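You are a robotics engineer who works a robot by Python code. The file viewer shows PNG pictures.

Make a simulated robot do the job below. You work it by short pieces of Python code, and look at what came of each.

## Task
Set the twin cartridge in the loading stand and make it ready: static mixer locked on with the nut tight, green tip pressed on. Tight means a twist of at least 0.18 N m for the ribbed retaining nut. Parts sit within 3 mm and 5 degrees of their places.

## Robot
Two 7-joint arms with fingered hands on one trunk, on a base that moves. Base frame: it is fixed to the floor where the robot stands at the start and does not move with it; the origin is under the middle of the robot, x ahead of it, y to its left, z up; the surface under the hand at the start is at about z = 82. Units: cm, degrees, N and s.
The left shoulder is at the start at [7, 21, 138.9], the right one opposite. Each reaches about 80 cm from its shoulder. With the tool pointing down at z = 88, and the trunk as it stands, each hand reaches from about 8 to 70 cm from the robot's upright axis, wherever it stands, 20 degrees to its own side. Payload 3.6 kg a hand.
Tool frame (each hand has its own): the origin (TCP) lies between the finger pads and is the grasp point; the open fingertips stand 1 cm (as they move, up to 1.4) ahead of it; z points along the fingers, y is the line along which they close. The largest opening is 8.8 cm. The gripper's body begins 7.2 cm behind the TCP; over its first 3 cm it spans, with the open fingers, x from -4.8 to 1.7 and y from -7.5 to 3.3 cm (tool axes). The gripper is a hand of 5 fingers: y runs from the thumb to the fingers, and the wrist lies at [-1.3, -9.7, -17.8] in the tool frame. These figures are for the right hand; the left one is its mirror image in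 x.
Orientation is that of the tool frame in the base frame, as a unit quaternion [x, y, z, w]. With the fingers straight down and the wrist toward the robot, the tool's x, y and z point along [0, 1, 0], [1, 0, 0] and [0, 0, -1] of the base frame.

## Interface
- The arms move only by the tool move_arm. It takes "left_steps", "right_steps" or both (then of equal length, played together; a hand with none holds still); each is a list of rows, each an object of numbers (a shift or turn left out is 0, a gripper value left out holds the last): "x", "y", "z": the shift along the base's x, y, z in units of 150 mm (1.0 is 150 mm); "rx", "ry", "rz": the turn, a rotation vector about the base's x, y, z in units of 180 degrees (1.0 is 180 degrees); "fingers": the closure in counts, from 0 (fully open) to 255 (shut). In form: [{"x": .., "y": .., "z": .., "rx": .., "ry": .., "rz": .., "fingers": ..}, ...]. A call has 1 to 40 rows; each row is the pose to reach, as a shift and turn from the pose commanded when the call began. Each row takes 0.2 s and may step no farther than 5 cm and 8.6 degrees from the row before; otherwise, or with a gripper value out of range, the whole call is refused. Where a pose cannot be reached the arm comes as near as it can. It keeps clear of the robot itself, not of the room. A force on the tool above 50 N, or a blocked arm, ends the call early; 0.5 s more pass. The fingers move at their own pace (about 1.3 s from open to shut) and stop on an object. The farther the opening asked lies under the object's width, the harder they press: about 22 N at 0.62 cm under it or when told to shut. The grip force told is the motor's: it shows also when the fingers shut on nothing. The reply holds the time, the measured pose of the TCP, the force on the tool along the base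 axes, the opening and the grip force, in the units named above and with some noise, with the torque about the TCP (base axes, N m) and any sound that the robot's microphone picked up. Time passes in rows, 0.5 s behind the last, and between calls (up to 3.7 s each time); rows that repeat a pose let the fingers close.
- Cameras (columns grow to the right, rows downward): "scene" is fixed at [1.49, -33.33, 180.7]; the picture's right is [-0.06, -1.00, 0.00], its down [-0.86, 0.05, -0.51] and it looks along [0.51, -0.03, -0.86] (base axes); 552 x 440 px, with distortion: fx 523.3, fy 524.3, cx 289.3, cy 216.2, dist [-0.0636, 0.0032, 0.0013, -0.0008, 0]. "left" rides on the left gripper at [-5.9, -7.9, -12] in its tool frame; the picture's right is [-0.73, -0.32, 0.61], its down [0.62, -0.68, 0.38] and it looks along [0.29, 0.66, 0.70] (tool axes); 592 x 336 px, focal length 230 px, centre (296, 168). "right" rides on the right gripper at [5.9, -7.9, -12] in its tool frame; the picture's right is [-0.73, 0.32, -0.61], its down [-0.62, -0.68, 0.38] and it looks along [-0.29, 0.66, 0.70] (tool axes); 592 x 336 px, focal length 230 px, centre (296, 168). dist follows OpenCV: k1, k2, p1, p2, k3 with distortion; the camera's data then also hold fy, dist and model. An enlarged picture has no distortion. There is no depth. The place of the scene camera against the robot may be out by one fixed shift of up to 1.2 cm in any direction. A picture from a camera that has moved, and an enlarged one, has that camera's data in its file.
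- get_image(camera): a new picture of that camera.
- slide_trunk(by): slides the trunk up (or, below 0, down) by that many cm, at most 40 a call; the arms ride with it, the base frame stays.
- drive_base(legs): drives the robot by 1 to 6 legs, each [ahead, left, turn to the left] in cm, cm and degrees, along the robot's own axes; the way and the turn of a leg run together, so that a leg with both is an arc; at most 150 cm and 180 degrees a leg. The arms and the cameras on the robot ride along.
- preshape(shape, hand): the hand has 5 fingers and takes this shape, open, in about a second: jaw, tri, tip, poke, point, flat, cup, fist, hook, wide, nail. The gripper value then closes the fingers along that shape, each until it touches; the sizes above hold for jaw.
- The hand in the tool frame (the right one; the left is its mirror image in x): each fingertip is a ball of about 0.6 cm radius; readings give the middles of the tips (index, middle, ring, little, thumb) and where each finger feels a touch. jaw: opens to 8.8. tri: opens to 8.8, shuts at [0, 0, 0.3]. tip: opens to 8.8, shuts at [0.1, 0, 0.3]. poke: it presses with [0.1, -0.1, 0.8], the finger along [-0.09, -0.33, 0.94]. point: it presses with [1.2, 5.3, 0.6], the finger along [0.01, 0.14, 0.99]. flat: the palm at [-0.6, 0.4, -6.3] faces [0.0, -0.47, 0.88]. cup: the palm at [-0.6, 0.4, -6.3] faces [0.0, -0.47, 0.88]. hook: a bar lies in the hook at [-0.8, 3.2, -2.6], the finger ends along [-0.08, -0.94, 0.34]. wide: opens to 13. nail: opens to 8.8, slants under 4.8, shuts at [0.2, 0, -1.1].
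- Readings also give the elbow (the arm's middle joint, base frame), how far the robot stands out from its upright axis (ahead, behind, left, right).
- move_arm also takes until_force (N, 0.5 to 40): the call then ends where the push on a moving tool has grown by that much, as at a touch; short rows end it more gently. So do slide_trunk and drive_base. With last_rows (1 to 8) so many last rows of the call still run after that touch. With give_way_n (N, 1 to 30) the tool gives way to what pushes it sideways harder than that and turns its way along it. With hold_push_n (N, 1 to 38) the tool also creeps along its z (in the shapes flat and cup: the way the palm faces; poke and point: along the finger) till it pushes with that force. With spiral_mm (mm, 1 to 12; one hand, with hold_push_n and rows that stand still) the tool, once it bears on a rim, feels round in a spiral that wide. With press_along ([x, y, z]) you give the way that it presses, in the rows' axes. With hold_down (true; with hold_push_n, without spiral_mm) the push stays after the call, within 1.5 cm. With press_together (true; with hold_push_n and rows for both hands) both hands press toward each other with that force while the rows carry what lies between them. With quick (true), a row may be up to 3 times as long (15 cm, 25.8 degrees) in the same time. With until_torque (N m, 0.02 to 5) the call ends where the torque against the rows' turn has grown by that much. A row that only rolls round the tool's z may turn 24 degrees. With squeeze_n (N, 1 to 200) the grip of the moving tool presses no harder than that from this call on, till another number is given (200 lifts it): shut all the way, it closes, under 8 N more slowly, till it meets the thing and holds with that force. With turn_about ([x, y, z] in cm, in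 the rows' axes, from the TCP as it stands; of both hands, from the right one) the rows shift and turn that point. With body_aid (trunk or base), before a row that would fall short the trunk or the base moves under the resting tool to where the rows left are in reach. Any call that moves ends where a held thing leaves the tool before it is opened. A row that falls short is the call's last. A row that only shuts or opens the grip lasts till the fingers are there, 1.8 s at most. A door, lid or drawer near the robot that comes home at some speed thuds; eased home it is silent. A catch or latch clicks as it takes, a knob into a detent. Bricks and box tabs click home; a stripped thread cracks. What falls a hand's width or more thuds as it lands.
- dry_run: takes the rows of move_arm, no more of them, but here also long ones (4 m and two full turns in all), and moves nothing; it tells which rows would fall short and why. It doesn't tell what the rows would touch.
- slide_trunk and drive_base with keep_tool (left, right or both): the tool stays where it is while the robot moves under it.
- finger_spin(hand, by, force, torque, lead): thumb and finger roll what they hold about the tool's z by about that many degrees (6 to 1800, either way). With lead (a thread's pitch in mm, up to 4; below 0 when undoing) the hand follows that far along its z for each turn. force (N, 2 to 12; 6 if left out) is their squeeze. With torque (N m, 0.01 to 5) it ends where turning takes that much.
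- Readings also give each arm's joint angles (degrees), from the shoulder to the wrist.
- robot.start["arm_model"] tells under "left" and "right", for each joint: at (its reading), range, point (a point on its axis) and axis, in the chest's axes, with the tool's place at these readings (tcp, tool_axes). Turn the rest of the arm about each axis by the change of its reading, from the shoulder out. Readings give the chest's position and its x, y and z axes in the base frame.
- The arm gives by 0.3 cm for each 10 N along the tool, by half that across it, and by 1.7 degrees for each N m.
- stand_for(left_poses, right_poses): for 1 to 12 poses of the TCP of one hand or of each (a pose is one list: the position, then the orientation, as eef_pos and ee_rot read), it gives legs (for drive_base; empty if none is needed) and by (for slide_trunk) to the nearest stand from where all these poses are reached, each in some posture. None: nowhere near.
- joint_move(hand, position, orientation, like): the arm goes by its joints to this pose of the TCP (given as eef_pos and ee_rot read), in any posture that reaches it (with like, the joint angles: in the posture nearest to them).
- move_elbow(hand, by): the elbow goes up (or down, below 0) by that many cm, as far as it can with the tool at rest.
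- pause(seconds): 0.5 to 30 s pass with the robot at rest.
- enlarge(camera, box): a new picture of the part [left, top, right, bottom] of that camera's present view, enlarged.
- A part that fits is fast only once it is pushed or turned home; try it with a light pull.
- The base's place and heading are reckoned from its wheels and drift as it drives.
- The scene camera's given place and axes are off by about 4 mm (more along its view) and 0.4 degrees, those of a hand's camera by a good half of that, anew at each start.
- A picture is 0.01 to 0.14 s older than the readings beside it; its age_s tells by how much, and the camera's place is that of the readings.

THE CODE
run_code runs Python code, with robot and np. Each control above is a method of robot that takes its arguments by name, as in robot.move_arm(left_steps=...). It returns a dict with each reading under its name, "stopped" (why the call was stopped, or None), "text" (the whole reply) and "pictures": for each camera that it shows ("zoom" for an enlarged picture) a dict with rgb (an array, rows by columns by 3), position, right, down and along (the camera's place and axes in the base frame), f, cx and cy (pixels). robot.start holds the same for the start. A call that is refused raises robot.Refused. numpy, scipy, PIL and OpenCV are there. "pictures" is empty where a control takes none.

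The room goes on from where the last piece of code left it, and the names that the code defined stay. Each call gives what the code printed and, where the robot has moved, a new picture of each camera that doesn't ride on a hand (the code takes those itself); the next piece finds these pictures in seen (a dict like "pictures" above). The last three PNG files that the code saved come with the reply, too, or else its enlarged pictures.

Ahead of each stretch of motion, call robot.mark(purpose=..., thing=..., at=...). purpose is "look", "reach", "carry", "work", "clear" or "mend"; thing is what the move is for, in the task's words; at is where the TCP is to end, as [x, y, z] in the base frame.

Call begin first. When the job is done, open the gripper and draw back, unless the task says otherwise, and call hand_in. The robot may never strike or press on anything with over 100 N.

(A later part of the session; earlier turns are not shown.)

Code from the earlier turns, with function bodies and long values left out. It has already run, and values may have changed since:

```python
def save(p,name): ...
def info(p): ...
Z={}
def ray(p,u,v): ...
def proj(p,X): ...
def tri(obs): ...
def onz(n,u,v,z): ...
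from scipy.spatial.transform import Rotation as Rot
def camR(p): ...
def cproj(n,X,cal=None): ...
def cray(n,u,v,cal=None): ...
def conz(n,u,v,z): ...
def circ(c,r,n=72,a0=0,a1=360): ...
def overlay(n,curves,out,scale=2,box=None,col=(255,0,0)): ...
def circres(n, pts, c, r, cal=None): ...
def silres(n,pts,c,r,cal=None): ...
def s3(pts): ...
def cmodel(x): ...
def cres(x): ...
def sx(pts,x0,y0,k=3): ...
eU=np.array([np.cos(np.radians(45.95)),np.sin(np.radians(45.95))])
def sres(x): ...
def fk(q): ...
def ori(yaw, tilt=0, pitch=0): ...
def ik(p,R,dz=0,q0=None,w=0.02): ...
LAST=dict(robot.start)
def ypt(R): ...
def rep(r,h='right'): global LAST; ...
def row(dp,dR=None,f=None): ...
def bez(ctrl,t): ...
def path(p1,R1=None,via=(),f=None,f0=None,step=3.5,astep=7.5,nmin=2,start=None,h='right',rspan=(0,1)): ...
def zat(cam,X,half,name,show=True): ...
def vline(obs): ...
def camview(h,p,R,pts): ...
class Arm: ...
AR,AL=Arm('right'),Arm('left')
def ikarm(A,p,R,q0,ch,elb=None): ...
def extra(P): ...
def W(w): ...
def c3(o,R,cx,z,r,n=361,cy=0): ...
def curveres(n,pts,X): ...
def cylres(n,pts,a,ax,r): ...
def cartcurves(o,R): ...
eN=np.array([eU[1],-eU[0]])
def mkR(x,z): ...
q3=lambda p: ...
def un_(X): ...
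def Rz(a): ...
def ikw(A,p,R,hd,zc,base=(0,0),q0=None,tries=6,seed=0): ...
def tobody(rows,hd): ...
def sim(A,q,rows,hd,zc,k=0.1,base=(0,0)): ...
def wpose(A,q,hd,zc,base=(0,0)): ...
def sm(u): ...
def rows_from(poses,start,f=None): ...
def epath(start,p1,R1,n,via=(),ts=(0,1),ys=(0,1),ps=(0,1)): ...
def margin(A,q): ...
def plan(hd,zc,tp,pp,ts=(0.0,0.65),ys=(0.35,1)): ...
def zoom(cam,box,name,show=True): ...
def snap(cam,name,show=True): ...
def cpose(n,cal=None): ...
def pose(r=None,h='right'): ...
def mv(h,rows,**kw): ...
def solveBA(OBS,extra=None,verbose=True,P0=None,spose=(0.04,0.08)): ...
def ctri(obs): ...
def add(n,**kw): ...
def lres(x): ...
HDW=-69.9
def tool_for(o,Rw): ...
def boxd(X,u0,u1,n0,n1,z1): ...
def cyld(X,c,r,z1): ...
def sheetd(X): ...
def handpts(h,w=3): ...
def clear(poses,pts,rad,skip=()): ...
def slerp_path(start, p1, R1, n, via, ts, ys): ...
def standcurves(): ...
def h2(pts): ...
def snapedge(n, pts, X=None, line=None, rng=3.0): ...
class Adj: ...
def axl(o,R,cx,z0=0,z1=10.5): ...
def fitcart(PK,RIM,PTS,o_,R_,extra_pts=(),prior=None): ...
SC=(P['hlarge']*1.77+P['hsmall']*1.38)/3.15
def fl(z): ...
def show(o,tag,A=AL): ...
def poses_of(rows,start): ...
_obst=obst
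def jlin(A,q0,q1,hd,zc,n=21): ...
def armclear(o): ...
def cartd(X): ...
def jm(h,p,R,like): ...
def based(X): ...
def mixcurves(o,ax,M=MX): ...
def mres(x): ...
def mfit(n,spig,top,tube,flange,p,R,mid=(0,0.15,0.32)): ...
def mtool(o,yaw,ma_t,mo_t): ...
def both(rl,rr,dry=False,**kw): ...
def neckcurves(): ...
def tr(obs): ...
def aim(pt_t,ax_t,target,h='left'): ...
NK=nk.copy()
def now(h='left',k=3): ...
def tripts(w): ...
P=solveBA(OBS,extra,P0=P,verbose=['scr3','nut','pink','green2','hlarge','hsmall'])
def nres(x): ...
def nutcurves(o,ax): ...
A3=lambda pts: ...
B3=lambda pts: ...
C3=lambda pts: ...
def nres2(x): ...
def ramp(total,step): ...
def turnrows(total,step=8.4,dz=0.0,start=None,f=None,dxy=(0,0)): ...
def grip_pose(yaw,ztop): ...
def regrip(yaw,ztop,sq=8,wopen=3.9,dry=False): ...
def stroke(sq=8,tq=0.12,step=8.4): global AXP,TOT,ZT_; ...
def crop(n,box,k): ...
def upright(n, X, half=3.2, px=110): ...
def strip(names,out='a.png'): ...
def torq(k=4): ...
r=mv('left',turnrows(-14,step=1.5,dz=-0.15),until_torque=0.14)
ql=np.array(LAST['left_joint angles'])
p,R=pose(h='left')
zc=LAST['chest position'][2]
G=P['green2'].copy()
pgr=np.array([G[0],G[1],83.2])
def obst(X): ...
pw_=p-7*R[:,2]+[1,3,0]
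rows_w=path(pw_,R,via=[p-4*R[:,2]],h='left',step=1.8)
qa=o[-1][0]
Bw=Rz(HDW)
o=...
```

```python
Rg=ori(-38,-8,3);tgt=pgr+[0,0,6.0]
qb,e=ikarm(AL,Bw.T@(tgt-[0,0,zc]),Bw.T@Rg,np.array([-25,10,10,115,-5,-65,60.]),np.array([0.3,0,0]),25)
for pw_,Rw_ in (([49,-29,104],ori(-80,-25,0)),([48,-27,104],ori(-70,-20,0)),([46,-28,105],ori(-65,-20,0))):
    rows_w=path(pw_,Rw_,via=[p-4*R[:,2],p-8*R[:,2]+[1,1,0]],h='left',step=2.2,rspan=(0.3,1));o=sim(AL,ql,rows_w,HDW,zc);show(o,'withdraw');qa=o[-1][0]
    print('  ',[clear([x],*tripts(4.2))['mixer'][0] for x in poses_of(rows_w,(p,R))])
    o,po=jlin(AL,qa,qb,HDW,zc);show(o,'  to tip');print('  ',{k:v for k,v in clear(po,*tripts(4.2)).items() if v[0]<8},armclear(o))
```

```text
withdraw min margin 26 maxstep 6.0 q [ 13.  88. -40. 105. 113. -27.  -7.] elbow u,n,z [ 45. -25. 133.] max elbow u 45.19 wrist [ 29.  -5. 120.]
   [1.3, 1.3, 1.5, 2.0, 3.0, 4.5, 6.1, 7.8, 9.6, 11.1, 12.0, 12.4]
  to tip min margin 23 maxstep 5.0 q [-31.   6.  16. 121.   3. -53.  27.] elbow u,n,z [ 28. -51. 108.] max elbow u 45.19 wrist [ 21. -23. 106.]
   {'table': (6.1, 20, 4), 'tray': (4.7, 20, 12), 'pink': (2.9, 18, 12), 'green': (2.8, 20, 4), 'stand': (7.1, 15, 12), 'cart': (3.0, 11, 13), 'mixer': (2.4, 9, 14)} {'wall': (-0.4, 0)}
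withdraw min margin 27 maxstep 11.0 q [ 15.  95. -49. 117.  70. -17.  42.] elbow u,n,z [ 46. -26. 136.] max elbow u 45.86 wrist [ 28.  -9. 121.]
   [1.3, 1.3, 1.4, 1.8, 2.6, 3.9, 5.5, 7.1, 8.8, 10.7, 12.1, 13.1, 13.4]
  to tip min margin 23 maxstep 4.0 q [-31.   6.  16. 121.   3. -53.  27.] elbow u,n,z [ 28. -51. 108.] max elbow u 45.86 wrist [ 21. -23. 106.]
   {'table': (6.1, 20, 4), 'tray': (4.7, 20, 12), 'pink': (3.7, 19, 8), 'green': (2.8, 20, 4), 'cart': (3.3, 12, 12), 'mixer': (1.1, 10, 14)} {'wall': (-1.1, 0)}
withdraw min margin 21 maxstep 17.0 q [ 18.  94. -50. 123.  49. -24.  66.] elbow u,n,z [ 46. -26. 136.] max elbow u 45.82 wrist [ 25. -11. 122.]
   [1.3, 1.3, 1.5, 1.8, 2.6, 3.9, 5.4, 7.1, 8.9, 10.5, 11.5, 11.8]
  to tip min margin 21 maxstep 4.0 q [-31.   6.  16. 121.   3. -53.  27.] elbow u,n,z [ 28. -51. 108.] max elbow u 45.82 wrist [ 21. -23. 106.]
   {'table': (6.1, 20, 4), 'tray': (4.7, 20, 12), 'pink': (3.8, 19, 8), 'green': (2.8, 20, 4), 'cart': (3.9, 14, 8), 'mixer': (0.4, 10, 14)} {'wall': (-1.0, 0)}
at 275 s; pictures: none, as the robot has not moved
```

```python
out=[]
tpp=tripts(4.2)
for x_ in (48,52,55):
  for y_ in (-40,-36,-33):
    for z_ in (102,108):
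      for Rw_ in (R,ori(-90,-25,0)):
        pw_=np.array([x_,y_,z_],float)
        rows_w=path(pw_,Rw_,via=[p-4*R[:,2],p-7*R[:,2]],h='left',step=2.5,rspan=(0.3,1))
        try: o=sim(AL,ql,rows_w,HDW,zc)
        except Exception: continue
        qa=o[-1][0];m=min(margin(AL,x[0]) for x in o);u1=max(un_(x[1][3])[0] for x in o);sh=clear(poses_of(rows_w,(p,R)),*tpp)['sheet'][0]
        o,po=jlin(AL,qa,qb,HDW,zc);c=clear(po,*tpp);u2=max(un_(x[1][3])[0] for x in o)
        out.append((min(c['mixer'][0],c['cart'][0],44.5-max(u1,u2),sh,m/3),x_,y_,z_,ypt(Rw_)[0],c['mixer'][0],c['cart'][0],c['pink'][0],max(u1,u2),sh,round(m)))
for a in sorted(out,reverse=True)[:8]: print(np.round(a,1).tolist())
```

```text
[0.3, 48.0, -33.0, 102.0, -99.3, 1.1, 0.3, 1.9, 40.0, 8.7, 24.0]
[0.2, 48.0, -33.0, 108.0, -99.3, 0.2, 0.3, 2.0, 41.3, 8.7, 22.0]
[0.1, 48.0, -33.0, 102.0, -90.0, 0.1, 0.5, 2.2, 42.1, 8.7, 27.0]
[-0.1, 52.0, -33.0, 102.0, -90.0, 0.7, -0.1, 1.9, 41.4, 8.7, 26.0]
[-0.2, 55.0, -33.0, 108.0, -90.0, 0.3, -0.2, 1.8, 41.8, 8.7, 24.0]
[-0.2, 52.0, -33.0, 108.0, -90.0, -0.2, 0.6, 2.1, 42.6, 8.7, 25.0]
[-0.4, 52.0, -33.0, 108.0, -99.3, 0.3, -0.4, 1.7, 40.3, 8.7, 15.0]
[-0.7, 55.0, -33.0, 102.0, -90.0, 1.0, -0.7, 1.4, 40.5, 7.9, 25.0]
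at 275 s; pictures: none, as the robot has not moved
```

```python
import inspect
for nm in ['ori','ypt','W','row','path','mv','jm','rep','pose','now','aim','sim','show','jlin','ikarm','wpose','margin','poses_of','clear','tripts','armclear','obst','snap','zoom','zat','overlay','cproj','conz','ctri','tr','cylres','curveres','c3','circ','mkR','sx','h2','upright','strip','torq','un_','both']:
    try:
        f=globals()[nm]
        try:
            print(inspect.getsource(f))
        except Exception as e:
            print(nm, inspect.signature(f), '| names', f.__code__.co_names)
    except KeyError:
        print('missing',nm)
print(P.keys())
print(pose('left'))
```

```text
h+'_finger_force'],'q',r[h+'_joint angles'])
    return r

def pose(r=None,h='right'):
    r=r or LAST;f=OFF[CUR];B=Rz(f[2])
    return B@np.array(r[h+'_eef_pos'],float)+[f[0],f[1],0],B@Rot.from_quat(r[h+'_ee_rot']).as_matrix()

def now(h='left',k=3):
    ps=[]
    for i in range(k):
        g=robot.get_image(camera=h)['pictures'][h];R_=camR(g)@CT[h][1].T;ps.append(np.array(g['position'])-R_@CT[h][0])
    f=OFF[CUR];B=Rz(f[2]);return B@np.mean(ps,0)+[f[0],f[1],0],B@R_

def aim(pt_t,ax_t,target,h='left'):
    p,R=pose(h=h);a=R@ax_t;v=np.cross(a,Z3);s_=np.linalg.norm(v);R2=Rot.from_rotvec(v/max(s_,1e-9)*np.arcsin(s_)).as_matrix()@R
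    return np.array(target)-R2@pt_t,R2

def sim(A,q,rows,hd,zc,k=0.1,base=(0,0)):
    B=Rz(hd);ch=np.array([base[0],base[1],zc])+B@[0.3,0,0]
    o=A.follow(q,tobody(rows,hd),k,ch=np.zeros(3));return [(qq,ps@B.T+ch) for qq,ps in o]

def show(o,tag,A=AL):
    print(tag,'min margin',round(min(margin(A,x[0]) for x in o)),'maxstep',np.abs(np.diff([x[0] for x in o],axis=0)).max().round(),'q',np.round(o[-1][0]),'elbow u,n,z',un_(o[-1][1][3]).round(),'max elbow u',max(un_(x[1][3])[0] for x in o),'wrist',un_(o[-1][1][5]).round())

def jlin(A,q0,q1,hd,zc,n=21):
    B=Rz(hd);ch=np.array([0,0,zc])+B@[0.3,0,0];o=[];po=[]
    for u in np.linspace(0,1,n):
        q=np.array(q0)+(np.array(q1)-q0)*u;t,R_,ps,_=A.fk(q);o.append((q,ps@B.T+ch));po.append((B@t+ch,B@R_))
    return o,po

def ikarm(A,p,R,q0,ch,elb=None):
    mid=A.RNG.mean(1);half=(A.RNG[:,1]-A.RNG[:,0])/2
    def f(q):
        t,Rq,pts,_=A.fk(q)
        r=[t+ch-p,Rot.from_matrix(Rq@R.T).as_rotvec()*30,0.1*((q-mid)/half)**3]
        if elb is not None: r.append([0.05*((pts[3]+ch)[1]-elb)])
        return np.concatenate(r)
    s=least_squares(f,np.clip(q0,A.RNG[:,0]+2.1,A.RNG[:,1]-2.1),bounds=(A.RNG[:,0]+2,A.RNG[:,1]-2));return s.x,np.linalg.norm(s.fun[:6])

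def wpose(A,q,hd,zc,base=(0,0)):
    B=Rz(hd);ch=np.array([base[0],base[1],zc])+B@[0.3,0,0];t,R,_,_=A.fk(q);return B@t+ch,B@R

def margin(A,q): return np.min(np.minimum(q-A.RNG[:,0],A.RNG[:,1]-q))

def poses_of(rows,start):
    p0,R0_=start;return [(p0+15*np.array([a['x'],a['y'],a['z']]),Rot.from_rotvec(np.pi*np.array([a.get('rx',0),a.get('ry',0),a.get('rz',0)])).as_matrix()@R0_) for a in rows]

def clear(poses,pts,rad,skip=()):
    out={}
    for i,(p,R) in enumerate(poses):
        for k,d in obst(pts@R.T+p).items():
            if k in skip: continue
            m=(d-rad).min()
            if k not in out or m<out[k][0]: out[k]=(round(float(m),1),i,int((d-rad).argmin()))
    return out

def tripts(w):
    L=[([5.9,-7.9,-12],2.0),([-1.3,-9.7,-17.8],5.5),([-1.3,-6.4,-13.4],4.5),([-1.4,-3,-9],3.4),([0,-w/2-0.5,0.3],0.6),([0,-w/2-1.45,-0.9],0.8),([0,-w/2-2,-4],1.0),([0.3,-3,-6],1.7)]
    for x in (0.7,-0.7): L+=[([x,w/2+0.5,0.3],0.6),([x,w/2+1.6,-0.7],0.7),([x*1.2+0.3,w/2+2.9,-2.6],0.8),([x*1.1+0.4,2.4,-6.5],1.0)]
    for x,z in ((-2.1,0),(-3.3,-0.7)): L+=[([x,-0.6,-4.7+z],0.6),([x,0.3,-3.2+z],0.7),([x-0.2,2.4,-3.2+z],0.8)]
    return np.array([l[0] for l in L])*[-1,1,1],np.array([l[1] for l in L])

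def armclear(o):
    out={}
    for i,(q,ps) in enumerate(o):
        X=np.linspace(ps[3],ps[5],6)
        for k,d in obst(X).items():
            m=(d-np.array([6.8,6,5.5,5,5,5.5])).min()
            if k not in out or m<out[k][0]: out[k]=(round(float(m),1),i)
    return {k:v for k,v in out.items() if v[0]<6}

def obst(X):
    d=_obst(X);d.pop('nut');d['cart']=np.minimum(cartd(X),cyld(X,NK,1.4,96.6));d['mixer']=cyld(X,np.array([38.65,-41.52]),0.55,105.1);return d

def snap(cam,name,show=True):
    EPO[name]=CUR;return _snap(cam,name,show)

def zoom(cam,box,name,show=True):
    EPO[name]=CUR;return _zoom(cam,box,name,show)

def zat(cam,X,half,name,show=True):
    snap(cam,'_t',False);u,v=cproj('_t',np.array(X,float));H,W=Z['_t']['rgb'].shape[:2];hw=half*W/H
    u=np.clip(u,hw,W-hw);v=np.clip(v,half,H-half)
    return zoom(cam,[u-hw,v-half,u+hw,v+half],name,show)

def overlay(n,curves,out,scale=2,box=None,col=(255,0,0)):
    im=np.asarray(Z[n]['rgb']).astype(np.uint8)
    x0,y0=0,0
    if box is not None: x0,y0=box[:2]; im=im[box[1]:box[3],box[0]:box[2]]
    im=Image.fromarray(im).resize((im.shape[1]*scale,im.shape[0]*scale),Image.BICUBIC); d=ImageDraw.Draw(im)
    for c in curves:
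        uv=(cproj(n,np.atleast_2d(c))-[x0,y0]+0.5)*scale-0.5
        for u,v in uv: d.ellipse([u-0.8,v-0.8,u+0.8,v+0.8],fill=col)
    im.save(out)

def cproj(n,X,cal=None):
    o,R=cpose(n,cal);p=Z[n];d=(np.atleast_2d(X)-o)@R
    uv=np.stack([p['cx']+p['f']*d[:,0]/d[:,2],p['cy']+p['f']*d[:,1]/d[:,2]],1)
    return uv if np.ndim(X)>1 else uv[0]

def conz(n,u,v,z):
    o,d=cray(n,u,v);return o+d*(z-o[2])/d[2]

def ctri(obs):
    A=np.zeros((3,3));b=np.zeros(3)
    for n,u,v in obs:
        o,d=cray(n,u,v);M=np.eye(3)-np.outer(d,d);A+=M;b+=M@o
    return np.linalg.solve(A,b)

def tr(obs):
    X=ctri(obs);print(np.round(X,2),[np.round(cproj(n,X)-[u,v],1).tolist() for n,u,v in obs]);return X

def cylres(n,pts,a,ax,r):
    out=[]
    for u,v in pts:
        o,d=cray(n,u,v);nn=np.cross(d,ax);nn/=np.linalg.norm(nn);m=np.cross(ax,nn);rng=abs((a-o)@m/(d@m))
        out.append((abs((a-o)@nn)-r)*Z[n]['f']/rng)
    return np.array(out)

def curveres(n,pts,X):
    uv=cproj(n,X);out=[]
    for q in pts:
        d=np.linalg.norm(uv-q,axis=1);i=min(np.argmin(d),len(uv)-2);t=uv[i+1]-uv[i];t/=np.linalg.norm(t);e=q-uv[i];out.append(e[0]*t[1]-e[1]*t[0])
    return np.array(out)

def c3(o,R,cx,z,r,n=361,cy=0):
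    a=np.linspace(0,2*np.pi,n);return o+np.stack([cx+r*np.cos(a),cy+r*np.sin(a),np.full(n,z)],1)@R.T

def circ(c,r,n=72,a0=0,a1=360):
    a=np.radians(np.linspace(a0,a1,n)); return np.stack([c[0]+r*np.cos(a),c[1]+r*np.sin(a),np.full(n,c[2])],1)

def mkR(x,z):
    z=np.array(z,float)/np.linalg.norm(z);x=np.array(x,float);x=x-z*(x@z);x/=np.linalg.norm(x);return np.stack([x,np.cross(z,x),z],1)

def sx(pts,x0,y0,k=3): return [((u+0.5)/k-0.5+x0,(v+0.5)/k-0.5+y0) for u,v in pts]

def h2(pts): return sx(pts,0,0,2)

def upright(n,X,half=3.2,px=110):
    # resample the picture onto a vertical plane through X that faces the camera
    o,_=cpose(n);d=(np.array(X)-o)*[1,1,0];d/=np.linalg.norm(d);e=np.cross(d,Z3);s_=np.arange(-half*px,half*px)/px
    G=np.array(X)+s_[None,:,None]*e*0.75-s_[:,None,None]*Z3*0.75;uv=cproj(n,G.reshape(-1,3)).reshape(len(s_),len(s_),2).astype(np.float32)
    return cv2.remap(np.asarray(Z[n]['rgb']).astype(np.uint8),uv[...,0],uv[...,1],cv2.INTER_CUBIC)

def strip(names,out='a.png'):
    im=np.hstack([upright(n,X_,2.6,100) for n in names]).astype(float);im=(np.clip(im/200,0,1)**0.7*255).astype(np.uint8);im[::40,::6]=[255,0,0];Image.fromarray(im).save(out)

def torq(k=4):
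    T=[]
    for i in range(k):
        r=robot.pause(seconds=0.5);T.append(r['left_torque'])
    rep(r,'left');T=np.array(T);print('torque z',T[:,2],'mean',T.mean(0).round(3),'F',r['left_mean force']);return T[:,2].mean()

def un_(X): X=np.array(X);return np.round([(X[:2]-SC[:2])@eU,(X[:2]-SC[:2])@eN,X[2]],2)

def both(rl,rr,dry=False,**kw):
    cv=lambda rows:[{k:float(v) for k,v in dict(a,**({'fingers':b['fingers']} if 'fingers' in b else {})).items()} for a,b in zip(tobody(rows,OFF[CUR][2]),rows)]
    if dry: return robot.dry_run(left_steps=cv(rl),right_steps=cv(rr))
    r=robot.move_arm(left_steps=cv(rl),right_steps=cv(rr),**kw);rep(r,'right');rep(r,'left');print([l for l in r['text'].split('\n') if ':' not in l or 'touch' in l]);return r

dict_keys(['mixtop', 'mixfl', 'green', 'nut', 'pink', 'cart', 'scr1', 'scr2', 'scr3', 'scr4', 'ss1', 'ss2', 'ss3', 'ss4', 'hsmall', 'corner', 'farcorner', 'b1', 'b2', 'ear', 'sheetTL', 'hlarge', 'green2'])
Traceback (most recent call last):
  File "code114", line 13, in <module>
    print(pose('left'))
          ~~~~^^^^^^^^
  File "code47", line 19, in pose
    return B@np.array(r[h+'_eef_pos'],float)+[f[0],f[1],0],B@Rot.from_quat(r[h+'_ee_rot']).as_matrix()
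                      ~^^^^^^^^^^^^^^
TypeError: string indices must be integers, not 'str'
at 275 s; pictures: none, as the robot has not moved
```

```python
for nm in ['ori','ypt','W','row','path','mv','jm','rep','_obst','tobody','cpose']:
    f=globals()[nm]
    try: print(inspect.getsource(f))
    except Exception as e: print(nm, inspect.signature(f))
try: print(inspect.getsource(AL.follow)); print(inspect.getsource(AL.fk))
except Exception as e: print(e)
print(pose(h='left'));print(LAST['text'])
snap('scene','s0');snap('right','r0');snap('left','l0')
```

```text
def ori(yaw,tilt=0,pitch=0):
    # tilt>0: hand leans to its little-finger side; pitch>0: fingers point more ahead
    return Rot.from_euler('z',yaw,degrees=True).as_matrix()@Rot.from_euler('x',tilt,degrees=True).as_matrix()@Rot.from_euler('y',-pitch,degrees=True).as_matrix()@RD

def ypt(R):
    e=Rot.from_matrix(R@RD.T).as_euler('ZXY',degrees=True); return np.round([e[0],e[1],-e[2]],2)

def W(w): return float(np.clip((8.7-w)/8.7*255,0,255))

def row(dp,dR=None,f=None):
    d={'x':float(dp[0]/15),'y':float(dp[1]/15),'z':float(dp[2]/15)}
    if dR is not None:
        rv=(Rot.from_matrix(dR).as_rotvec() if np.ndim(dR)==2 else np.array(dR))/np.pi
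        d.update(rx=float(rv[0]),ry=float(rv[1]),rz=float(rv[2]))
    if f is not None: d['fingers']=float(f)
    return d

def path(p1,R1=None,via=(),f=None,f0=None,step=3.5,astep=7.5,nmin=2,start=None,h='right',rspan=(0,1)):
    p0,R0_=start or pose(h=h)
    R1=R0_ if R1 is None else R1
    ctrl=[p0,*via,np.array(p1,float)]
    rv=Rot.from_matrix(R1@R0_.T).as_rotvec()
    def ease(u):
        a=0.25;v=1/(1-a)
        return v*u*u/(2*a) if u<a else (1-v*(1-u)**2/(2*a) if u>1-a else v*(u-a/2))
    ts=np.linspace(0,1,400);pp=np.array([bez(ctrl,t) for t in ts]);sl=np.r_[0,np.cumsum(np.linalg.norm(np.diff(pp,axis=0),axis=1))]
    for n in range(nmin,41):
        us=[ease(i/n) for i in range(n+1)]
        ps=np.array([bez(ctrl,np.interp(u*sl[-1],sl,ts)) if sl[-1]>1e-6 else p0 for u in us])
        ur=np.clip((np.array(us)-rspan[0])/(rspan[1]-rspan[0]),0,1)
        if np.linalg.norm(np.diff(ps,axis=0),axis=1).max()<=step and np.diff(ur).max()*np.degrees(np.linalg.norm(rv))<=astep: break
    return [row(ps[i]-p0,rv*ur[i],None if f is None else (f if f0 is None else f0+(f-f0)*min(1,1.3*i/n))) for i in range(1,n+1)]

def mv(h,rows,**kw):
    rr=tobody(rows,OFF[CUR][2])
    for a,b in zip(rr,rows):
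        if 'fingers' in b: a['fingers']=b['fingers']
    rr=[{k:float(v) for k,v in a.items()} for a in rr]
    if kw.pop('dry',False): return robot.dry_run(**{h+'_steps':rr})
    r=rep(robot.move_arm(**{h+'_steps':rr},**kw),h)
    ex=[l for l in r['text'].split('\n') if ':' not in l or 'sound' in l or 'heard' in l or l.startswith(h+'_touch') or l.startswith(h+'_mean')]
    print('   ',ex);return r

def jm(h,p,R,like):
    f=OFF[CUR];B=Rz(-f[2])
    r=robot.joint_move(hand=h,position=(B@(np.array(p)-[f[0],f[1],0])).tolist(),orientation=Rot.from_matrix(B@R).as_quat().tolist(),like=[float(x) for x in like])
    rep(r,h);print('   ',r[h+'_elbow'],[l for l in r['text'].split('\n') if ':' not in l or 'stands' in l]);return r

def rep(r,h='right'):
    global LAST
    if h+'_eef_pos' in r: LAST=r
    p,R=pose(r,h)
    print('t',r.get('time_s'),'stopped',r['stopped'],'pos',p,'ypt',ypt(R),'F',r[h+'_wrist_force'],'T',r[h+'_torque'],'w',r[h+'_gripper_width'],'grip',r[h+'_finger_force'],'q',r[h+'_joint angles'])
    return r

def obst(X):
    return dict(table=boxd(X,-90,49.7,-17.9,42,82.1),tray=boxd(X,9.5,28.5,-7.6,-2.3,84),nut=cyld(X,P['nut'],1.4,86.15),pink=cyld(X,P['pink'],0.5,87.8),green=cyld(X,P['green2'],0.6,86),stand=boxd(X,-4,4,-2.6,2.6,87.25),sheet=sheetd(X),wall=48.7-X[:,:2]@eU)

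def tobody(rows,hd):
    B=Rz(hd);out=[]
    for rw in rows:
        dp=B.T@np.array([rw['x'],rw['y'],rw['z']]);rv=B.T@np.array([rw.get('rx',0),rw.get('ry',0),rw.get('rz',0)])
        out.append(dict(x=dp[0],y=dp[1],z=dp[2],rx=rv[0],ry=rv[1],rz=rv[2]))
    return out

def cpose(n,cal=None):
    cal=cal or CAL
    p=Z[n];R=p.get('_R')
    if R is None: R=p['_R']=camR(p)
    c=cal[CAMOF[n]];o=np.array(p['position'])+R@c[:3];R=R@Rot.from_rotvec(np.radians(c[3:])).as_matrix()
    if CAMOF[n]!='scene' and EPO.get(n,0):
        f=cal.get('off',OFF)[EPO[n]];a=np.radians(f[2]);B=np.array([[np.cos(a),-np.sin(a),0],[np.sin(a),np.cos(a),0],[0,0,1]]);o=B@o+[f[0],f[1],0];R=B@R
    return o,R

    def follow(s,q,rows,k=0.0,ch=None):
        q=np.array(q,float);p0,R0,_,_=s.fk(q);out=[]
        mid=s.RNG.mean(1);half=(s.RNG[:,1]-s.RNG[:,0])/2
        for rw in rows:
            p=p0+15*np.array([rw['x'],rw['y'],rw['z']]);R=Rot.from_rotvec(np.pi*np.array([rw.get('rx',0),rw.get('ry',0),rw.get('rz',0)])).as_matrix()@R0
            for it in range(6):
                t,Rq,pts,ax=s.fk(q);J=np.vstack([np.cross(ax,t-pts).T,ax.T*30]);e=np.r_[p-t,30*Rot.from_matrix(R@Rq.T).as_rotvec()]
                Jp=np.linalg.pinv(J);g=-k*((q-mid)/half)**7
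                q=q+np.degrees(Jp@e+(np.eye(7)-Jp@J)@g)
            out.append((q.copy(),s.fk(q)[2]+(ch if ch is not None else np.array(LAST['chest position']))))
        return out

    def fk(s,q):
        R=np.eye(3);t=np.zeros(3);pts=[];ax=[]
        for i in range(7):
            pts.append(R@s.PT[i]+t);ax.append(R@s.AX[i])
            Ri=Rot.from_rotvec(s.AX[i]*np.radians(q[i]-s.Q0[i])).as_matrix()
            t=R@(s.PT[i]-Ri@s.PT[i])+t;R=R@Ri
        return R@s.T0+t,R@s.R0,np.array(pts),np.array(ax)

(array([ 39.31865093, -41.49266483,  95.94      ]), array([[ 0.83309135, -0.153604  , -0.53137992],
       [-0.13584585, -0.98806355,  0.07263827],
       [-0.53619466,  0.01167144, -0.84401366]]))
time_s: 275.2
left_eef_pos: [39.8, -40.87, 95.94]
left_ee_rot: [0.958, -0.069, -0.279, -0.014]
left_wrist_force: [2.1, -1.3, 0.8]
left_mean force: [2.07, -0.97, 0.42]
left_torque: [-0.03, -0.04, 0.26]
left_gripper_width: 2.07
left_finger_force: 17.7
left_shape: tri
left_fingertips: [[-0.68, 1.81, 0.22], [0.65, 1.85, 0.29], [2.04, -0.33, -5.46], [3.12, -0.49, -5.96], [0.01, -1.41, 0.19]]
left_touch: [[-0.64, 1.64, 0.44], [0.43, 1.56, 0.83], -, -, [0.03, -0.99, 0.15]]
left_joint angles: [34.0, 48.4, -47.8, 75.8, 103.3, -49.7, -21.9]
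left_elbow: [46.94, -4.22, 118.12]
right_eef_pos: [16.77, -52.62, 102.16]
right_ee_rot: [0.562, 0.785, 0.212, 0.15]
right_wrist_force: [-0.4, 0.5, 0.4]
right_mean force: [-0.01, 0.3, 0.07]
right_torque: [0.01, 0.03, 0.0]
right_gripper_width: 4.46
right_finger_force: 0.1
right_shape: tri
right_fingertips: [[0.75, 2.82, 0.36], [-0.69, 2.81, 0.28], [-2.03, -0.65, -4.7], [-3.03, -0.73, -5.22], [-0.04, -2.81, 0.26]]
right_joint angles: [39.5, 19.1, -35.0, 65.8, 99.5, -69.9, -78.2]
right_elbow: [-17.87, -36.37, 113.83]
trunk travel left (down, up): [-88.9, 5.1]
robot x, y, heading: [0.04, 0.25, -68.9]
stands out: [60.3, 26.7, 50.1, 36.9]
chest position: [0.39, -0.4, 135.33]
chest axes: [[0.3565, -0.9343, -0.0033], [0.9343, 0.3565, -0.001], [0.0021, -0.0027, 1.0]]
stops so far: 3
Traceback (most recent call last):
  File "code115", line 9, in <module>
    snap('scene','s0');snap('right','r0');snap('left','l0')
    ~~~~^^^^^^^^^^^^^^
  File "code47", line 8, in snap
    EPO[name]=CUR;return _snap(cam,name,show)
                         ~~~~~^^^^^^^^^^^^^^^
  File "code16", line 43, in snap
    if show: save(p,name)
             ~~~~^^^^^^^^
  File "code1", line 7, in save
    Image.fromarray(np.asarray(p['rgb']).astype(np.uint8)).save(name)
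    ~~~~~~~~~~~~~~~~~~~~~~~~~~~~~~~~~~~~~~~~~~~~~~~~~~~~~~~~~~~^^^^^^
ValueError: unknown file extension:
at 275 s; pictures: none, as the robot has not moved
```

```python
snap('scene','s0.png');snap('right','r0.png');snap('left','l0.png')
print(un_(P['green2']),un_(P['pink']),P['green2'],SC, eU,eN)
print(AL.RNG)
```

```text
[ 18.55 -12.16  86.08] [12.66 -5.   87.84] [ 42.89399403 -19.72148654  86.07609349] [ 38.73301229 -41.51099236  87.23018656] [0.69528585 0.71873332] [ 0.71873332 -0.69528585]
[[ -66.  170.]
 [ -23.  147.]
 [-147.  147.]
 [   2.  144.]
 [-164.  164.]
 [ -81.   81.]
 [-172.  172.]]
at 275 s; pictures: s0.png, r0.png, l0.png
```

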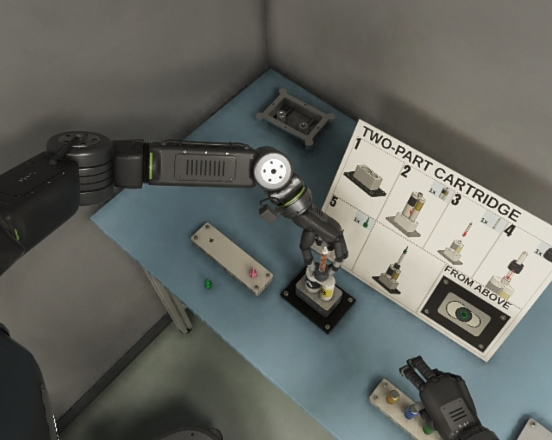

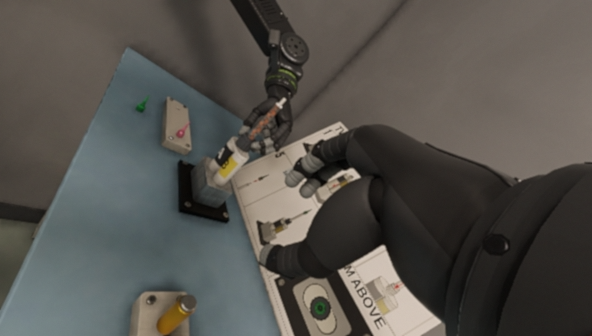

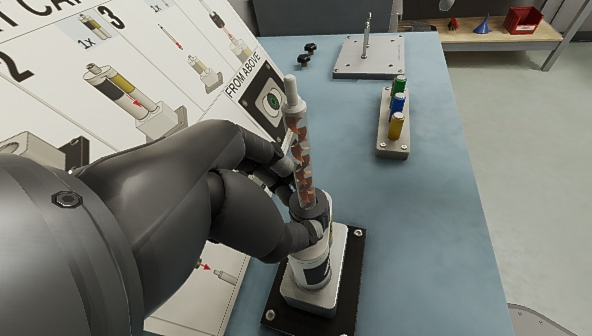

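```python
def swivel(A,q,by,zc=135.3):
    q=np.array(q,float);p0,R0_,ps,_=A.fk(q);z0=ps[3][2];out=[];B=Rz(HDW);ch=np.array([0,0,zc])+B@[0.3,0,0]
    for it in range(400):
        t,Rq,pts,ax=A.fk(q)
        if abs(pts[3][2]-z0)>=abs(by): break
        J=np.vstack([np.cross(ax,t-pts).T,ax.T*30]);e=np.r_[p0-t,30*Rot.from_matrix(R0_@Rq.T).as_rotvec()]
        nv=np.linalg.svd(J)[2][-1]
        dz=(A.fk(q+nv)[2][3][2]-pts[3][2])
        q=q+np.sign(dz*by)*nv*1.5+np.degrees(np.linalg.pinv(J)@e)
        out.append((q.copy(),A.fk(q)[2]@B.T+ch))
    return out
p,R=pose(h='left');q0=np.array(LAST['left_joint angles'])
G2=P['green2'].copy()
for off in ([1,3,0],[0,3,0],[-1,3,0],[-2,4,0],[-3,4,1]):
  pw_=p-7*R[:,2]+off
  rows1=path(pw_,R,via=[p-4*R[:,2]],h='left',step=2.5)
  o1=sim(AL,q0,rows1,HDW,135.3);print('==',off,pw_.round(1),clear(poses_of(rows1,(p,R)),*tripts(4.2)));show(o1,'exit')
  for by in (0,-6,-10,-14):
    o2=swivel(AL,o1[-1][0],by) if by else o1
    if by: show(o2,'  sw%d'%by)
    Rg=ori(-34,-8,3);pg=np.array([G2[0],G2[1],89.2])
    rows3=path(pg,Rg,via=[pg+[0,-3,9]],h='left',start=(pw_,R),step=3)
    o3=sim(AL,o2[-1][0],rows3,HDW,135.3);show(o3,'    go');
  print(clear(poses_of(rows3,(pw_,R)),*tripts(3.5)),armclear(o3))
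```

```text
8] {'table': (13.4, 0, 12), 'tray': (13.6, 0, 4), 'pink': (12.5, 0, 5), 'green': (20.4, 0, 5), 'stand': (8.2, 0, 12), 'sheet': (8.7, 0, 21), 'wall': (26.4, 4, 1), 'cart': (0.5, 0, 8), 'mixer': (1.3, 0, 8)}
exit min margin 25 maxstep 3.0 q [ 35.  57. -43.  80. 108. -56. -22.] elbow u,n,z [ 36. -19. 121.] max elbow u 35.78 wrist [ 20.   5. 116.]
    go min margin 17 maxstep 29.0 q [-12.  69. -45. 123. -11. -64. 115.] elbow u,n,z [ 44. -29. 122.] max elbow u 45.35 wrist [ 20. -24. 106.]
  sw-6 min margin 8 maxstep 1.0 q [ 23.  43. -14.  80.  88. -73. -19.] elbow u,n,z [ 32. -22. 115.] max elbow u 35.72 wrist [ 20.   5. 116.]
    go min margin 12 maxstep 16.0 q [-35.  31.  -0. 123.  -8. -56.  67.] elbow u,n,z [ 39. -46. 112.] max elbow u 45.03 wrist [ 20. -24. 106.]
  sw-10 min margin -6 maxstep 1.0 q [ 21.  29.   5.  80.  71. -87. -22.] elbow u,n,z [ 27. -23. 111.] max elbow u 35.72 wrist [ 20.   5. 116.]
    go min margin 3 maxstep 12.0 q [-35.  21.   6. 123.  -6. -55.  54.] elbow u,n,z [ 35. -49. 110.] max elbow u 42.94 wrist [ 20. -24. 106.]
  sw-14 min margin -22 maxstep 1.0 q [  26.   13.   24.   80.   50. -103.  -30.] elbow u,n,z [ 19. -24. 110.] max elbow u 35.72 wrist [ 20.   5. 116.]
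    go min margin -4 maxstep 12.0 q [-34.  18.   7. 123.  -5. -55.  50.] elbow u,n,z [ 34. -49. 110.] max elbow u 41.88 wrist [ 20. -24. 106.]
{'table': (6.1, 12, 4), 'tray': (4.9, 12, 12), 'pink': (6.1, 9, 8), 'green': (2.6, 12, 4), 'stand': (12.4, 5, 8), 'sheet': (10.1, 0, 21), 'wall': (22.8, 6, 1), 'cart': (5.5, 1, 8), 'mixer': (3.2, 0, 8)} {'wall': (2.9, 6)}
== [0, 3, 0] [ 43.  -39.  101.8] {'table': (13.3, 0, 12), 'tray': (13.5, 0, 4), 'pink': (12.4, 0, 5), 'green': (20.4, 0, 5), 'stand': (8.2, 0, 12), 'sheet': (8.7, 0, 21), 'wall': (27.1, 4, 1), 'cart': (0.4, 0, 8), 'mixer': (1.3, 1, 8)}
exit min margin 26 maxstep 3.0 q [ 34.  57. -44.  82. 107. -55. -20.] elbow u,n,z [ 36. -19. 121.] max elbow u 35.93 wrist [ 19.   4. 116.]
    go min margin 17 maxstep 28.0 q [-12.  69. -45. 123. -11. -64. 115.] elbow u,n,z [ 44. -29. 122.] max elbow u 45.35 wrist [ 20. -24. 106.]
  sw-6 min margin 10 maxstep 1.0 q [ 22.  44. -16.  82.  88. -71. -17.] elbow u,n,z [ 33. -22. 115.] max elbow u 35.87 wrist [ 19.   4. 116.]
    go min margin 13 maxstep 16.0 q [-35.  32.  -1. 123.  -8. -56.  68.] elbow u,n,z [ 39. -45. 112.] max elbow u 45.04 wrist [ 20. -24. 106.]
  sw-10 min margin -5 maxstep 1.0 q [ 20.  29.   3.  82.  72. -86. -20.] elbow u,n,z [ 27. -24. 111.] max elbow u 35.87 wrist [ 19.   4. 116.]
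    go min margin 4 maxstep 12.0 q [-35.  21.   6. 123.  -6. -55.  54.] elbow u,n,z [ 35. -49. 110.] max elbow u 42.84 wrist [ 20. -24. 106.]
  sw-14 min margin -22 maxstep 1.0 q [  24.   12.   23.   82.   51. -102.  -29.] elbow u,n,z [ 19. -25. 109.] max elbow u 35.87 wrist [ 19.   4. 116.]
    go min margin -3 maxstep 11.0 q [-34.  18.   8. 123.  -5. -55.  50.] elbow u,n,z [ 34. -50. 110.] max elbow u 41.74 wrist [ 20. -24. 106.]
{'table': (6.1, 12, 4), 'tray': (4.9, 12, 12), 'pink': (6.1, 9, 8), 'green': (2.6, 12, 4), 'stand': (12.3, 5, 8), 'sheet': (10.7, 0, 21), 'wall': (23.0, 6, 1), 'cart': (5.0, 0, 12), 'mixer': (2.3, 0, 8)} {'wall': (3.1, 6)}
== [-1, 3, 0] [ 42.  -39.  101.8] {'table': (13.7, 0, 12), 'tray': (13.8, 0, 4), 'pink': (12.6, 0, 5), 'green': (20.5, 0, 5), 'stand': (8.5, 0, 12), 'sheet': (8.8, 0, 21), 'wall': (27.8, 3, 1), 'cart': (0.6, 0, 8), 'mixer': (1.0, 2, 8)}
exit min margin 28 maxstep 4.0 q [ 34.  58. -44.  85. 106. -53. -18.] elbow u,n,z [ 36. -20. 121.] max elbow u 36.05 wrist [ 18.   3. 116.]
    go min margin 18 maxstep 27.0 q [-12.  69. -45. 123. -11. -63. 115.] elbow u,n,z [ 44. -30. 122.] max elbow u 45.35 wrist [ 20. -24. 106.]
  sw-6 min margin 11 maxstep 1.0 q [ 21.  44. -16.  85.  88. -70. -16.] elbow u,n,z [ 33. -22. 115.] max elbow u 36.0 wrist [ 18.   3. 116.]
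    go min margin 14 maxstep 15.0 q [-35.  32.  -1. 123.  -8. -56.  68.] elbow u,n,z [ 39. -45. 112.] max elbow u 44.95 wrist [ 20. -24. 106.]
  sw-10 min margin -3 maxstep 1.0 q [ 19.  31.   1.  85.  73. -84. -18.] elbow u,n,z [ 28. -24. 111.] max elbow u 36.0 wrist [ 18.   3. 116.]
    go min margin 5 maxstep 12.0 q [-35.  21.   6. 123.  -6. -55.  55.] elbow u,n,z [ 35. -49. 110.] max elbow u 42.83 wrist [ 20. -24. 106.]
  sw-14 min margin -22 maxstep 1.0 q [  24.   10.   23.   85.   49. -103.  -28.] elbow u,n,z [ 18. -25. 109.] max elbow u 36.0 wrist [ 18.   3. 116.]
    go min margin -3 maxstep 11.0 q [-34.  17.   8. 123.  -5. -55.  50.] elbow u,n,z [ 34. -50. 110.] max elbow u 41.55 wrist [ 20. -24. 106.]
{'table': (6.1, 12, 4), 'tray': (4.9, 12, 12), 'pink': (6.1, 9, 8), 'green': (2.6, 12, 4), 'stand': (12.1, 4, 12), 'sheet': (11.4, 0, 21), 'wall': (23.2, 6, 1), 'cart': (4.5, 0, 12), 'mixer': (1.3, 0, 8)} {'wall': (3.3, 6)}
== [-2, 4, 0] [ 41.  -38.  101.8] {'table': (13.3, 0, 12), 'tray': (13.6, 0, 4), 'pink': (12.4, 0, 5), 'green': (20.4, 0, 5), 'stand': (8.2, 0, 12), 'sheet': (8.8, 0, 21), 'wall': (27.8, 4, 1), 'cart': (0.4, 0, 8), 'mixer': (0.2, 3, 8)}
exit min margin 29 maxstep 5.0 q [ 32.  59. -44.  89. 106. -51. -16.] elbow u,n,z [ 37. -20. 122.] max elbow u 37.0 wrist [ 18.   2. 116.]
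    go min margin 18 maxstep 27.0 q [-12.  69. -44. 123. -11. -63. 115.] elbow u,n,z [ 44. -30. 122.] max elbow u 45.39 wrist [ 20. -24. 106.]
  sw-6 min margin 14 maxstep 1.0 q [ 19.  46. -17.  89.  89. -67. -14.] elbow u,n,z [ 34. -23. 116.] max elbow u 36.95 wrist [ 18.   2. 116.]
    go min margin 16 maxstep 15.0 q [-35.  31.  -0. 123.  -8. -56.  67.] elbow u,n,z [ 39. -46. 112.] max elbow u 45.12 wrist [ 20. -24. 106.]
  sw-10 min margin 1 maxstep 1.0 q [ 16.  34.  -2.  89.  76. -80. -15.] elbow u,n,z [ 30. -25. 112.] max elbow u 36.95 wrist [ 18.   2. 116.]
    go min margin 7 maxstep 12.0 q [-35.  21.   6. 123.  -6. -55.  54.] elbow u,n,z [ 35. -49. 110.] max elbow u 43.0 wrist [ 20. -24. 106.]
  sw-14 min margin -23 maxstep 1.0 q [  21.    9.   24.   89.   49. -104.  -27.] elbow u,n,z [ 18. -26. 108.] max elbow u 36.95 wrist [ 18.   2. 116.]
    go min margin -3 maxstep 11.0 q [-34.  17.   8. 123.  -5. -54.  49.] elbow u,n,z [ 33. -50. 109.] max elbow u 41.49 wrist [ 20. -24. 106.]
{'table': (6.1, 12, 4), 'tray': (4.9, 12, 12), 'pink': (6.1, 9, 8), 'green': (2.6, 12, 4), 'stand': (12.2, 4, 12), 'sheet': (12.6, 0, 21), 'wall': (23.1, 7, 1), 'cart': (4.3, 0, 12), 'mixer': (0.6, 0, 9)} {'wall': (3.3, 6)}
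== [-3, 4, 1] [ 40.  -38.  102.8] {'table': (13.4, 0, 12), 'tray': (13.6, 0, 4), 'pink': (12.5, 0, 5), 'green': (20.4, 0, 5), 'stand': (8.3, 0, 12), 'sheet': (8.8, 0, 21), 'wall': (28.5, 4, 1), 'cart': (0.5, 0, 8), 'mixer': (-0.6, 4, 9)}
exit min margin 29 maxstep 6.0 q [ 32.  60. -45.  92. 105. -51. -13.] elbow u,n,z [ 37. -20. 122.] max elbow u 37.29 wrist [ 18.   1. 117.]
    go min margin 17 maxstep 26.0 q [-11.  69. -45. 123. -11. -64. 116.] elbow u,n,z [ 44. -29. 122.] max elbow u 45.35 wrist [ 20. -24. 106.]
  sw-6 min margin 15 maxstep 1.0 q [ 19.  48. -19.  92.  89. -66. -11.] elbow u,n,z [ 35. -23. 116.] max elbow u 37.24 wrist [ 18.   1. 117.]
    go min margin 17 maxstep 15.0 q [-35.  34.  -2. 123.  -8. -56.  70.] elbow u,n,z [ 39. -45. 113.] max elbow u 45.32 wrist [ 20. -24. 106.]
  sw-10 min margin 2 maxstep 1.0 q [ 16.  36.  -4.  92.  78. -79. -12.] elbow u,n,z [ 31. -25. 112.] max elbow u 37.24 wrist [ 18.   1. 117.]
    go min margin 9 maxstep 12.0 q [-35.  22.   5. 123.  -6. -55.  56.] elbow u,n,z [ 36. -48. 110.] max elbow u 43.32 wrist [ 20. -24. 106.]
  sw-14 min margin -22 maxstep 1.0 q [  20.   11.   21.   92.   53. -103.  -23.] elbow u,n,z [ 19. -27. 108.] max elbow u 37.24 wrist [ 18.   1. 117.]
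    go min margin -1 maxstep 11.0 q [-34.  18.   8. 123.  -5. -55.  50.] elbow u,n,z [ 34. -50. 110.] max elbow u 41.82 wrist [ 20. -24. 106.]
{'table': (6.1, 12, 4), 'tray': (4.9, 12, 12), 'pink': (6.2, 10, 8), 'green': (2.6, 12, 4), 'stand': (12.5, 4, 12), 'sheet': (13.7, 0, 21), 'wall': (23.3, 7, 1), 'cart': (4.9, 1, 12), 'mixer': (-0.3, 0, 9)} {'wall': (3.0, 6)}
at 275 s; pictures: none, as the robot has not moved
```

```python
import itertools,time
t0=time.time()
res=[]
Rg=ori(-32,-8,3);pg=np.array([G2[0],G2[1],89.2])
rng=np.random.default_rng(0)
while time.time()-t0<40:
    pv=np.array([rng.uniform(38,48),rng.uniform(-36,-28),rng.uniform(95,104)]);a=(rng.uniform(-100,-50),rng.uniform(-30,-5),rng.uniform(-5,15));Rv=ori(*a)
    rows1=path(pv,Rv,via=[p-7*R[:,2]+[1,1,0]],h='left',step=3,rspan=(0.3,1))
    c1=clear(poses_of(rows1,(p,R)),*tripts(4.2))
    if c1['mixer'][0]<1.2 or c1['sheet'][0]<4: continue
    o1=sim(AL,q0,rows1,HDW,135.3);u1=max(un_(x[1][3])[0] for x in o1)
    if u1>41.5: continue
    o2=swivel(AL,o1[-1][0],-16)
    k=0
    for i,x in enumerate(o2):
        if margin(AL,x[0])<10: break
        k=i
    o2=o2[:k+1]
    rows3=path(pg,Rg,via=[pg+[0,-2,7]],h='left',start=(pv,Rv),step=3)
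    o3=sim(AL,o2[-1][0],rows3,HDW,135.3)
    um=max(un_(x[1][3])[0] for x in o1+o2+o3);mg=min(margin(AL,x[0]) for x in o1+o2+o3)
    res.append((um,mg,pv.round(1),np.round(a),round(o2[-1][1][3][2]-o1[-1][1][3][2],1),o3[-1][0].round(),len(rows1),len(rows3)))
res.sort(key=lambda r:r[0])
print(len(res))
for r_ in res[:15]: print(r_)
```

```text
76
(np.float64(39.44), np.float64(10.121066153397024), array([ 47.5, -35.8,  95.6]), array([-99., -13.,  -1.]), np.float64(-10.5), array([-33.,  11.,  11., 123.,  -6., -55.,  44.]), 6, 13)
(np.float64(39.57), np.float64(10.354328035972827), array([ 40.4, -36. ,  95.3]), array([-50., -24.,  -4.]), np.float64(-14.7), array([-32.,   8.,  12., 123.,  -5., -55.,  41.]), 13, 9)
(np.float64(39.64), np.float64(10.163275843338539), array([ 45.3, -34.8,  96.1]), array([-83., -27.,  -4.]), np.float64(-11.6), array([-34.,  14.,   9., 123.,  -6., -55.,  48.]), 6, 11)
(np.float64(39.68), np.float64(10.081135678980488), array([ 45.9, -35.6,  95.9]), array([-98.,  -9.,   3.]), np.float64(-13.7), array([-31.,   4.,  15., 123.,  -4., -54.,  35.]), 7, 12)
(np.float64(39.73), np.float64(10.131886829241296), array([ 44.1, -34.9,  96.7]), array([-63.,  -5.,   0.]), np.float64(-14.3), array([-34.,  15.,   8., 123.,  -6., -55.,  49.]), 12, 9)
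(np.float64(39.77), np.float64(10.269475943985896), array([ 40.6, -35.5,  96.5]), array([-88., -26.,   2.]), np.float64(-13.9), array([-32.,   8.,  12., 123.,  -5., -55.,  40.]), 5, 11)
(np.float64(39.79), np.float64(10.443856404584352), array([ 44.4, -35.2,  95.9]), array([-93., -16.,   1.]), np.float64(-13.5), array([-32.,   7.,  13., 123.,  -5., -55.,  39.]), 5, 11)
(np.float64(39.8), np.float64(10.280266343657331), array([ 42.4, -35.6,  97.9]), array([-54., -15.,  -3.]), np.float64(-13.3), array([-35.,  26.,   2., 123.,  -8., -57.,  63.]), 12, 9)
(np.float64(39.83), np.float64(10.14736648626858), array([ 43.5, -35.8,  96.9]), array([-78., -17.,  -2.]), np.float64(-14.6), array([-33.,  12.,  10., 123.,  -6., -55.,  45.]), 7, 9)
(np.float64(39.93), np.float64(10.474592852851359), array([ 42.7, -35.3,  97.9]), array([-70.,  -8.,  -0.]), np.float64(-14.4), array([-34.,  16.,   8., 123.,  -7., -56.,  51.]), 10, 9)
(np.float64(39.93), np.float64(10.215292353256501), array([ 42.3, -35.7,  96.3]), array([-80., -24.,  -1.]), np.float64(-14.7), array([-33.,   9.,  12., 123.,  -5., -55.,  42.]), 6, 10)
(np.float64(39.97), np.float64(10.102320946333762), array([ 46.6, -35.9,  96.7]), array([-51., -16.,  -2.]), np.float64(-15.3), array([-34.,  15.,   8., 123.,  -6., -55.,  49.]), 13, 9)
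(np.float64(40.0), np.float64(10.185247953335562), array([ 41.5, -34.5,  95.4]), array([-84., -28.,  -1.]), np.float64(-13.6), array([-33.,   9.,  12., 123.,  -5., -55.,  42.]), 5, 11)
(np.float64(40.01), np.float64(11.294943411590438), array([ 42.5, -35.9,  95.5]), array([-66., -13.,   7.]), np.float64(-15.5), array([-29.,  -3.,  19., 123.,  -2., -54.,  25.]), 11, 9)
(np.float64(40.02), np.float64(10.219298350352744), array([ 44. , -35.8,  98.1]), array([-100.,  -18.,    7.]), np.float64(-12.7), array([-32.,   5.,  14., 123.,  -4., -55.,  37.]), 5, 13)
at 275 s; pictures: none, as the robot has not moved
```

```python
pv=np.array([44.6,-35.2,97.0]);Rv=ori(-92,-16,3)
rows1=path(pv,Rv,via=[p-7*R[:,2]+[1.5,0.5,0]],h='left',step=1.8,rspan=(0.3,1))
print(len(rows1),clear(poses_of(rows1,(p,R)),*tripts(4.2)))
o1=sim(AL,q0,rows1,HDW,135.3);show(o1,'exit');print(armclear(o1))
for by in (-9,-11,-13):
    o2=swivel(AL,o1[-1][0],by);show(o2,'sw')
    rows3=path(pg,Rg,via=[pg+[0,-2,7]],h='left',start=(pv,Rv),step=3)
    o3=sim(AL,o2[-1][0],rows3,HDW,135.3);show(o3,'go')
c=clear(poses_of(rows1,(p,R)),*tripts(4.2))
assert c['mixer'][0]>1.0
robot.mark(purpose='clear',thing='ribbed retaining nut',at=pv.tolist())
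rows=[row([0,0,0],None,W(4.2))]+[dict(a,fingers=W(4.2)) for a in rows1]
r=mv('left',rows)
print(r['left_elbow'],un_(r['left_elbow']))
snap('right','r1.png');snap('left','l1.png')
```

```text
9 {'table': (12.9, 0, 12), 'tray': (12.0, 8, 4), 'pink': (8.8, 8, 4), 'green': (15.6, 8, 5), 'stand': (7.8, 0, 12), 'sheet': (8.5, 2, 21), 'wall': (25.6, 8, 1), 'cart': (0.4, 0, 8), 'mixer': (1.3, 1, 8)}
exit min margin 28 maxstep 5.0 q [ 24.  67. -48.  98.  84. -32.  -3.] elbow u,n,z [ 40. -22. 123.] max elbow u 40.37 wrist [ 21.  -3. 114.]
{'wall': (4.4, 8)}
sw min margin 26 maxstep 1.0 q [  4.  47. -10.  98.  70. -55. -11.] elbow u,n,z [ 37. -28. 114.] max elbow u 40.36 wrist [ 21.  -3. 114.]
go min margin 18 maxstep 11.0 q [-34.  16.   8. 123.  -7. -56.  50.] elbow u,n,z [ 33. -50. 109.] max elbow u 41.1 wrist [ 20. -24. 106.]
sw min margin 20 maxstep 1.0 q [  3.  42.  -4.  98.  66. -61. -13.] elbow u,n,z [ 35. -29. 112.] max elbow u 40.36 wrist [ 21.  -3. 114.]
go min margin 18 maxstep 10.0 q [-33.  11.  10. 123.  -6. -55.  45.] elbow u,n,z [ 31. -51. 109.] max elbow u 39.45 wrist [ 20. -24. 106.]
sw min margin 14 maxstep 1.0 q [  3.  34.   3.  98.  62. -67. -17.] elbow u,n,z [ 33. -30. 110.] max elbow u 40.36 wrist [ 21.  -3. 114.]
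go min margin 16 maxstep 9.0 q [-32.   7.  13. 123.  -5. -55.  39.] elbow u,n,z [ 29. -52. 108.] max elbow u 37.54 wrist [ 20. -24. 106.]
t 278.5 stopped None pos [ 44.32633317 -35.18125305  97.09      ] ypt [-92.34 -16.18   2.77] F [-0.1, -0.6, 0.0] T [0.01, 0.01, 0.0] w 4.26 grip 0.1 q [24.6, 67.0, -48.5, 97.4, 84.9, -32.5, -3.8]
    []
[50.43, 3.55, 123.53] [ 40.52 -22.92 123.53]
at 279 s; pictures: scene, r1.png, l1.png
```

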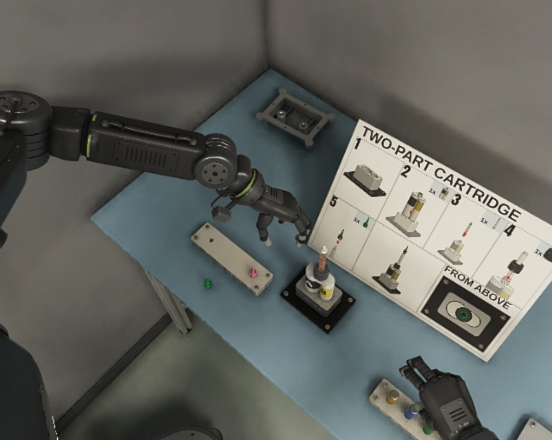

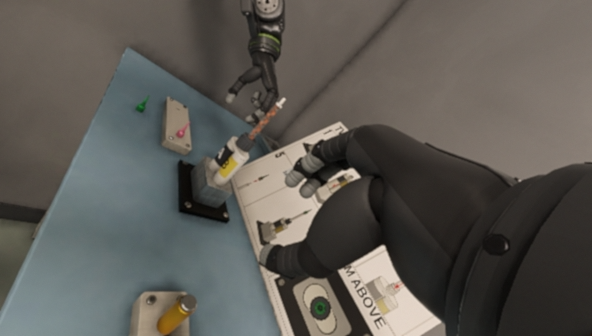

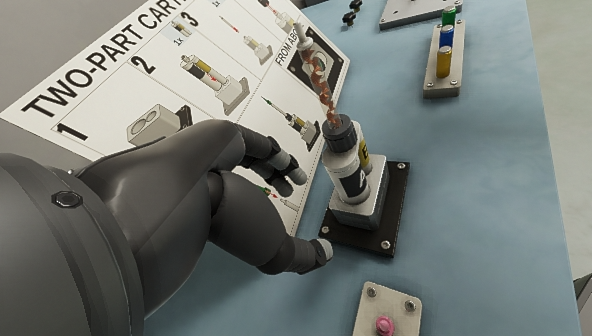

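```python
SP=np.array([38.7,-41.55,105.1])
zat('left',SP-[0,0,0.8],30,'spL.png');zat('right',SP-[0,0,0.8],28,'spR.png');zat('scene',SP-[0,0,0.8],36,'spS.png')
for n in ('spL.png','spR.png','spS.png'): print(n,Z[n]['rgb'].shape,cproj(n,SP),Z[n]['f'])
```

```text
spL.png (336, 592, 3) [269.07804737  95.1015386 ] 1283.4
spR.png (336, 592, 3) [317.69290059 143.22500043] 1374.2
spS.png (443, 552, 3) [276.20183935 206.02990334] 3204.2
at 279 s; pictures: spL.png, spR.png, spS.png
```

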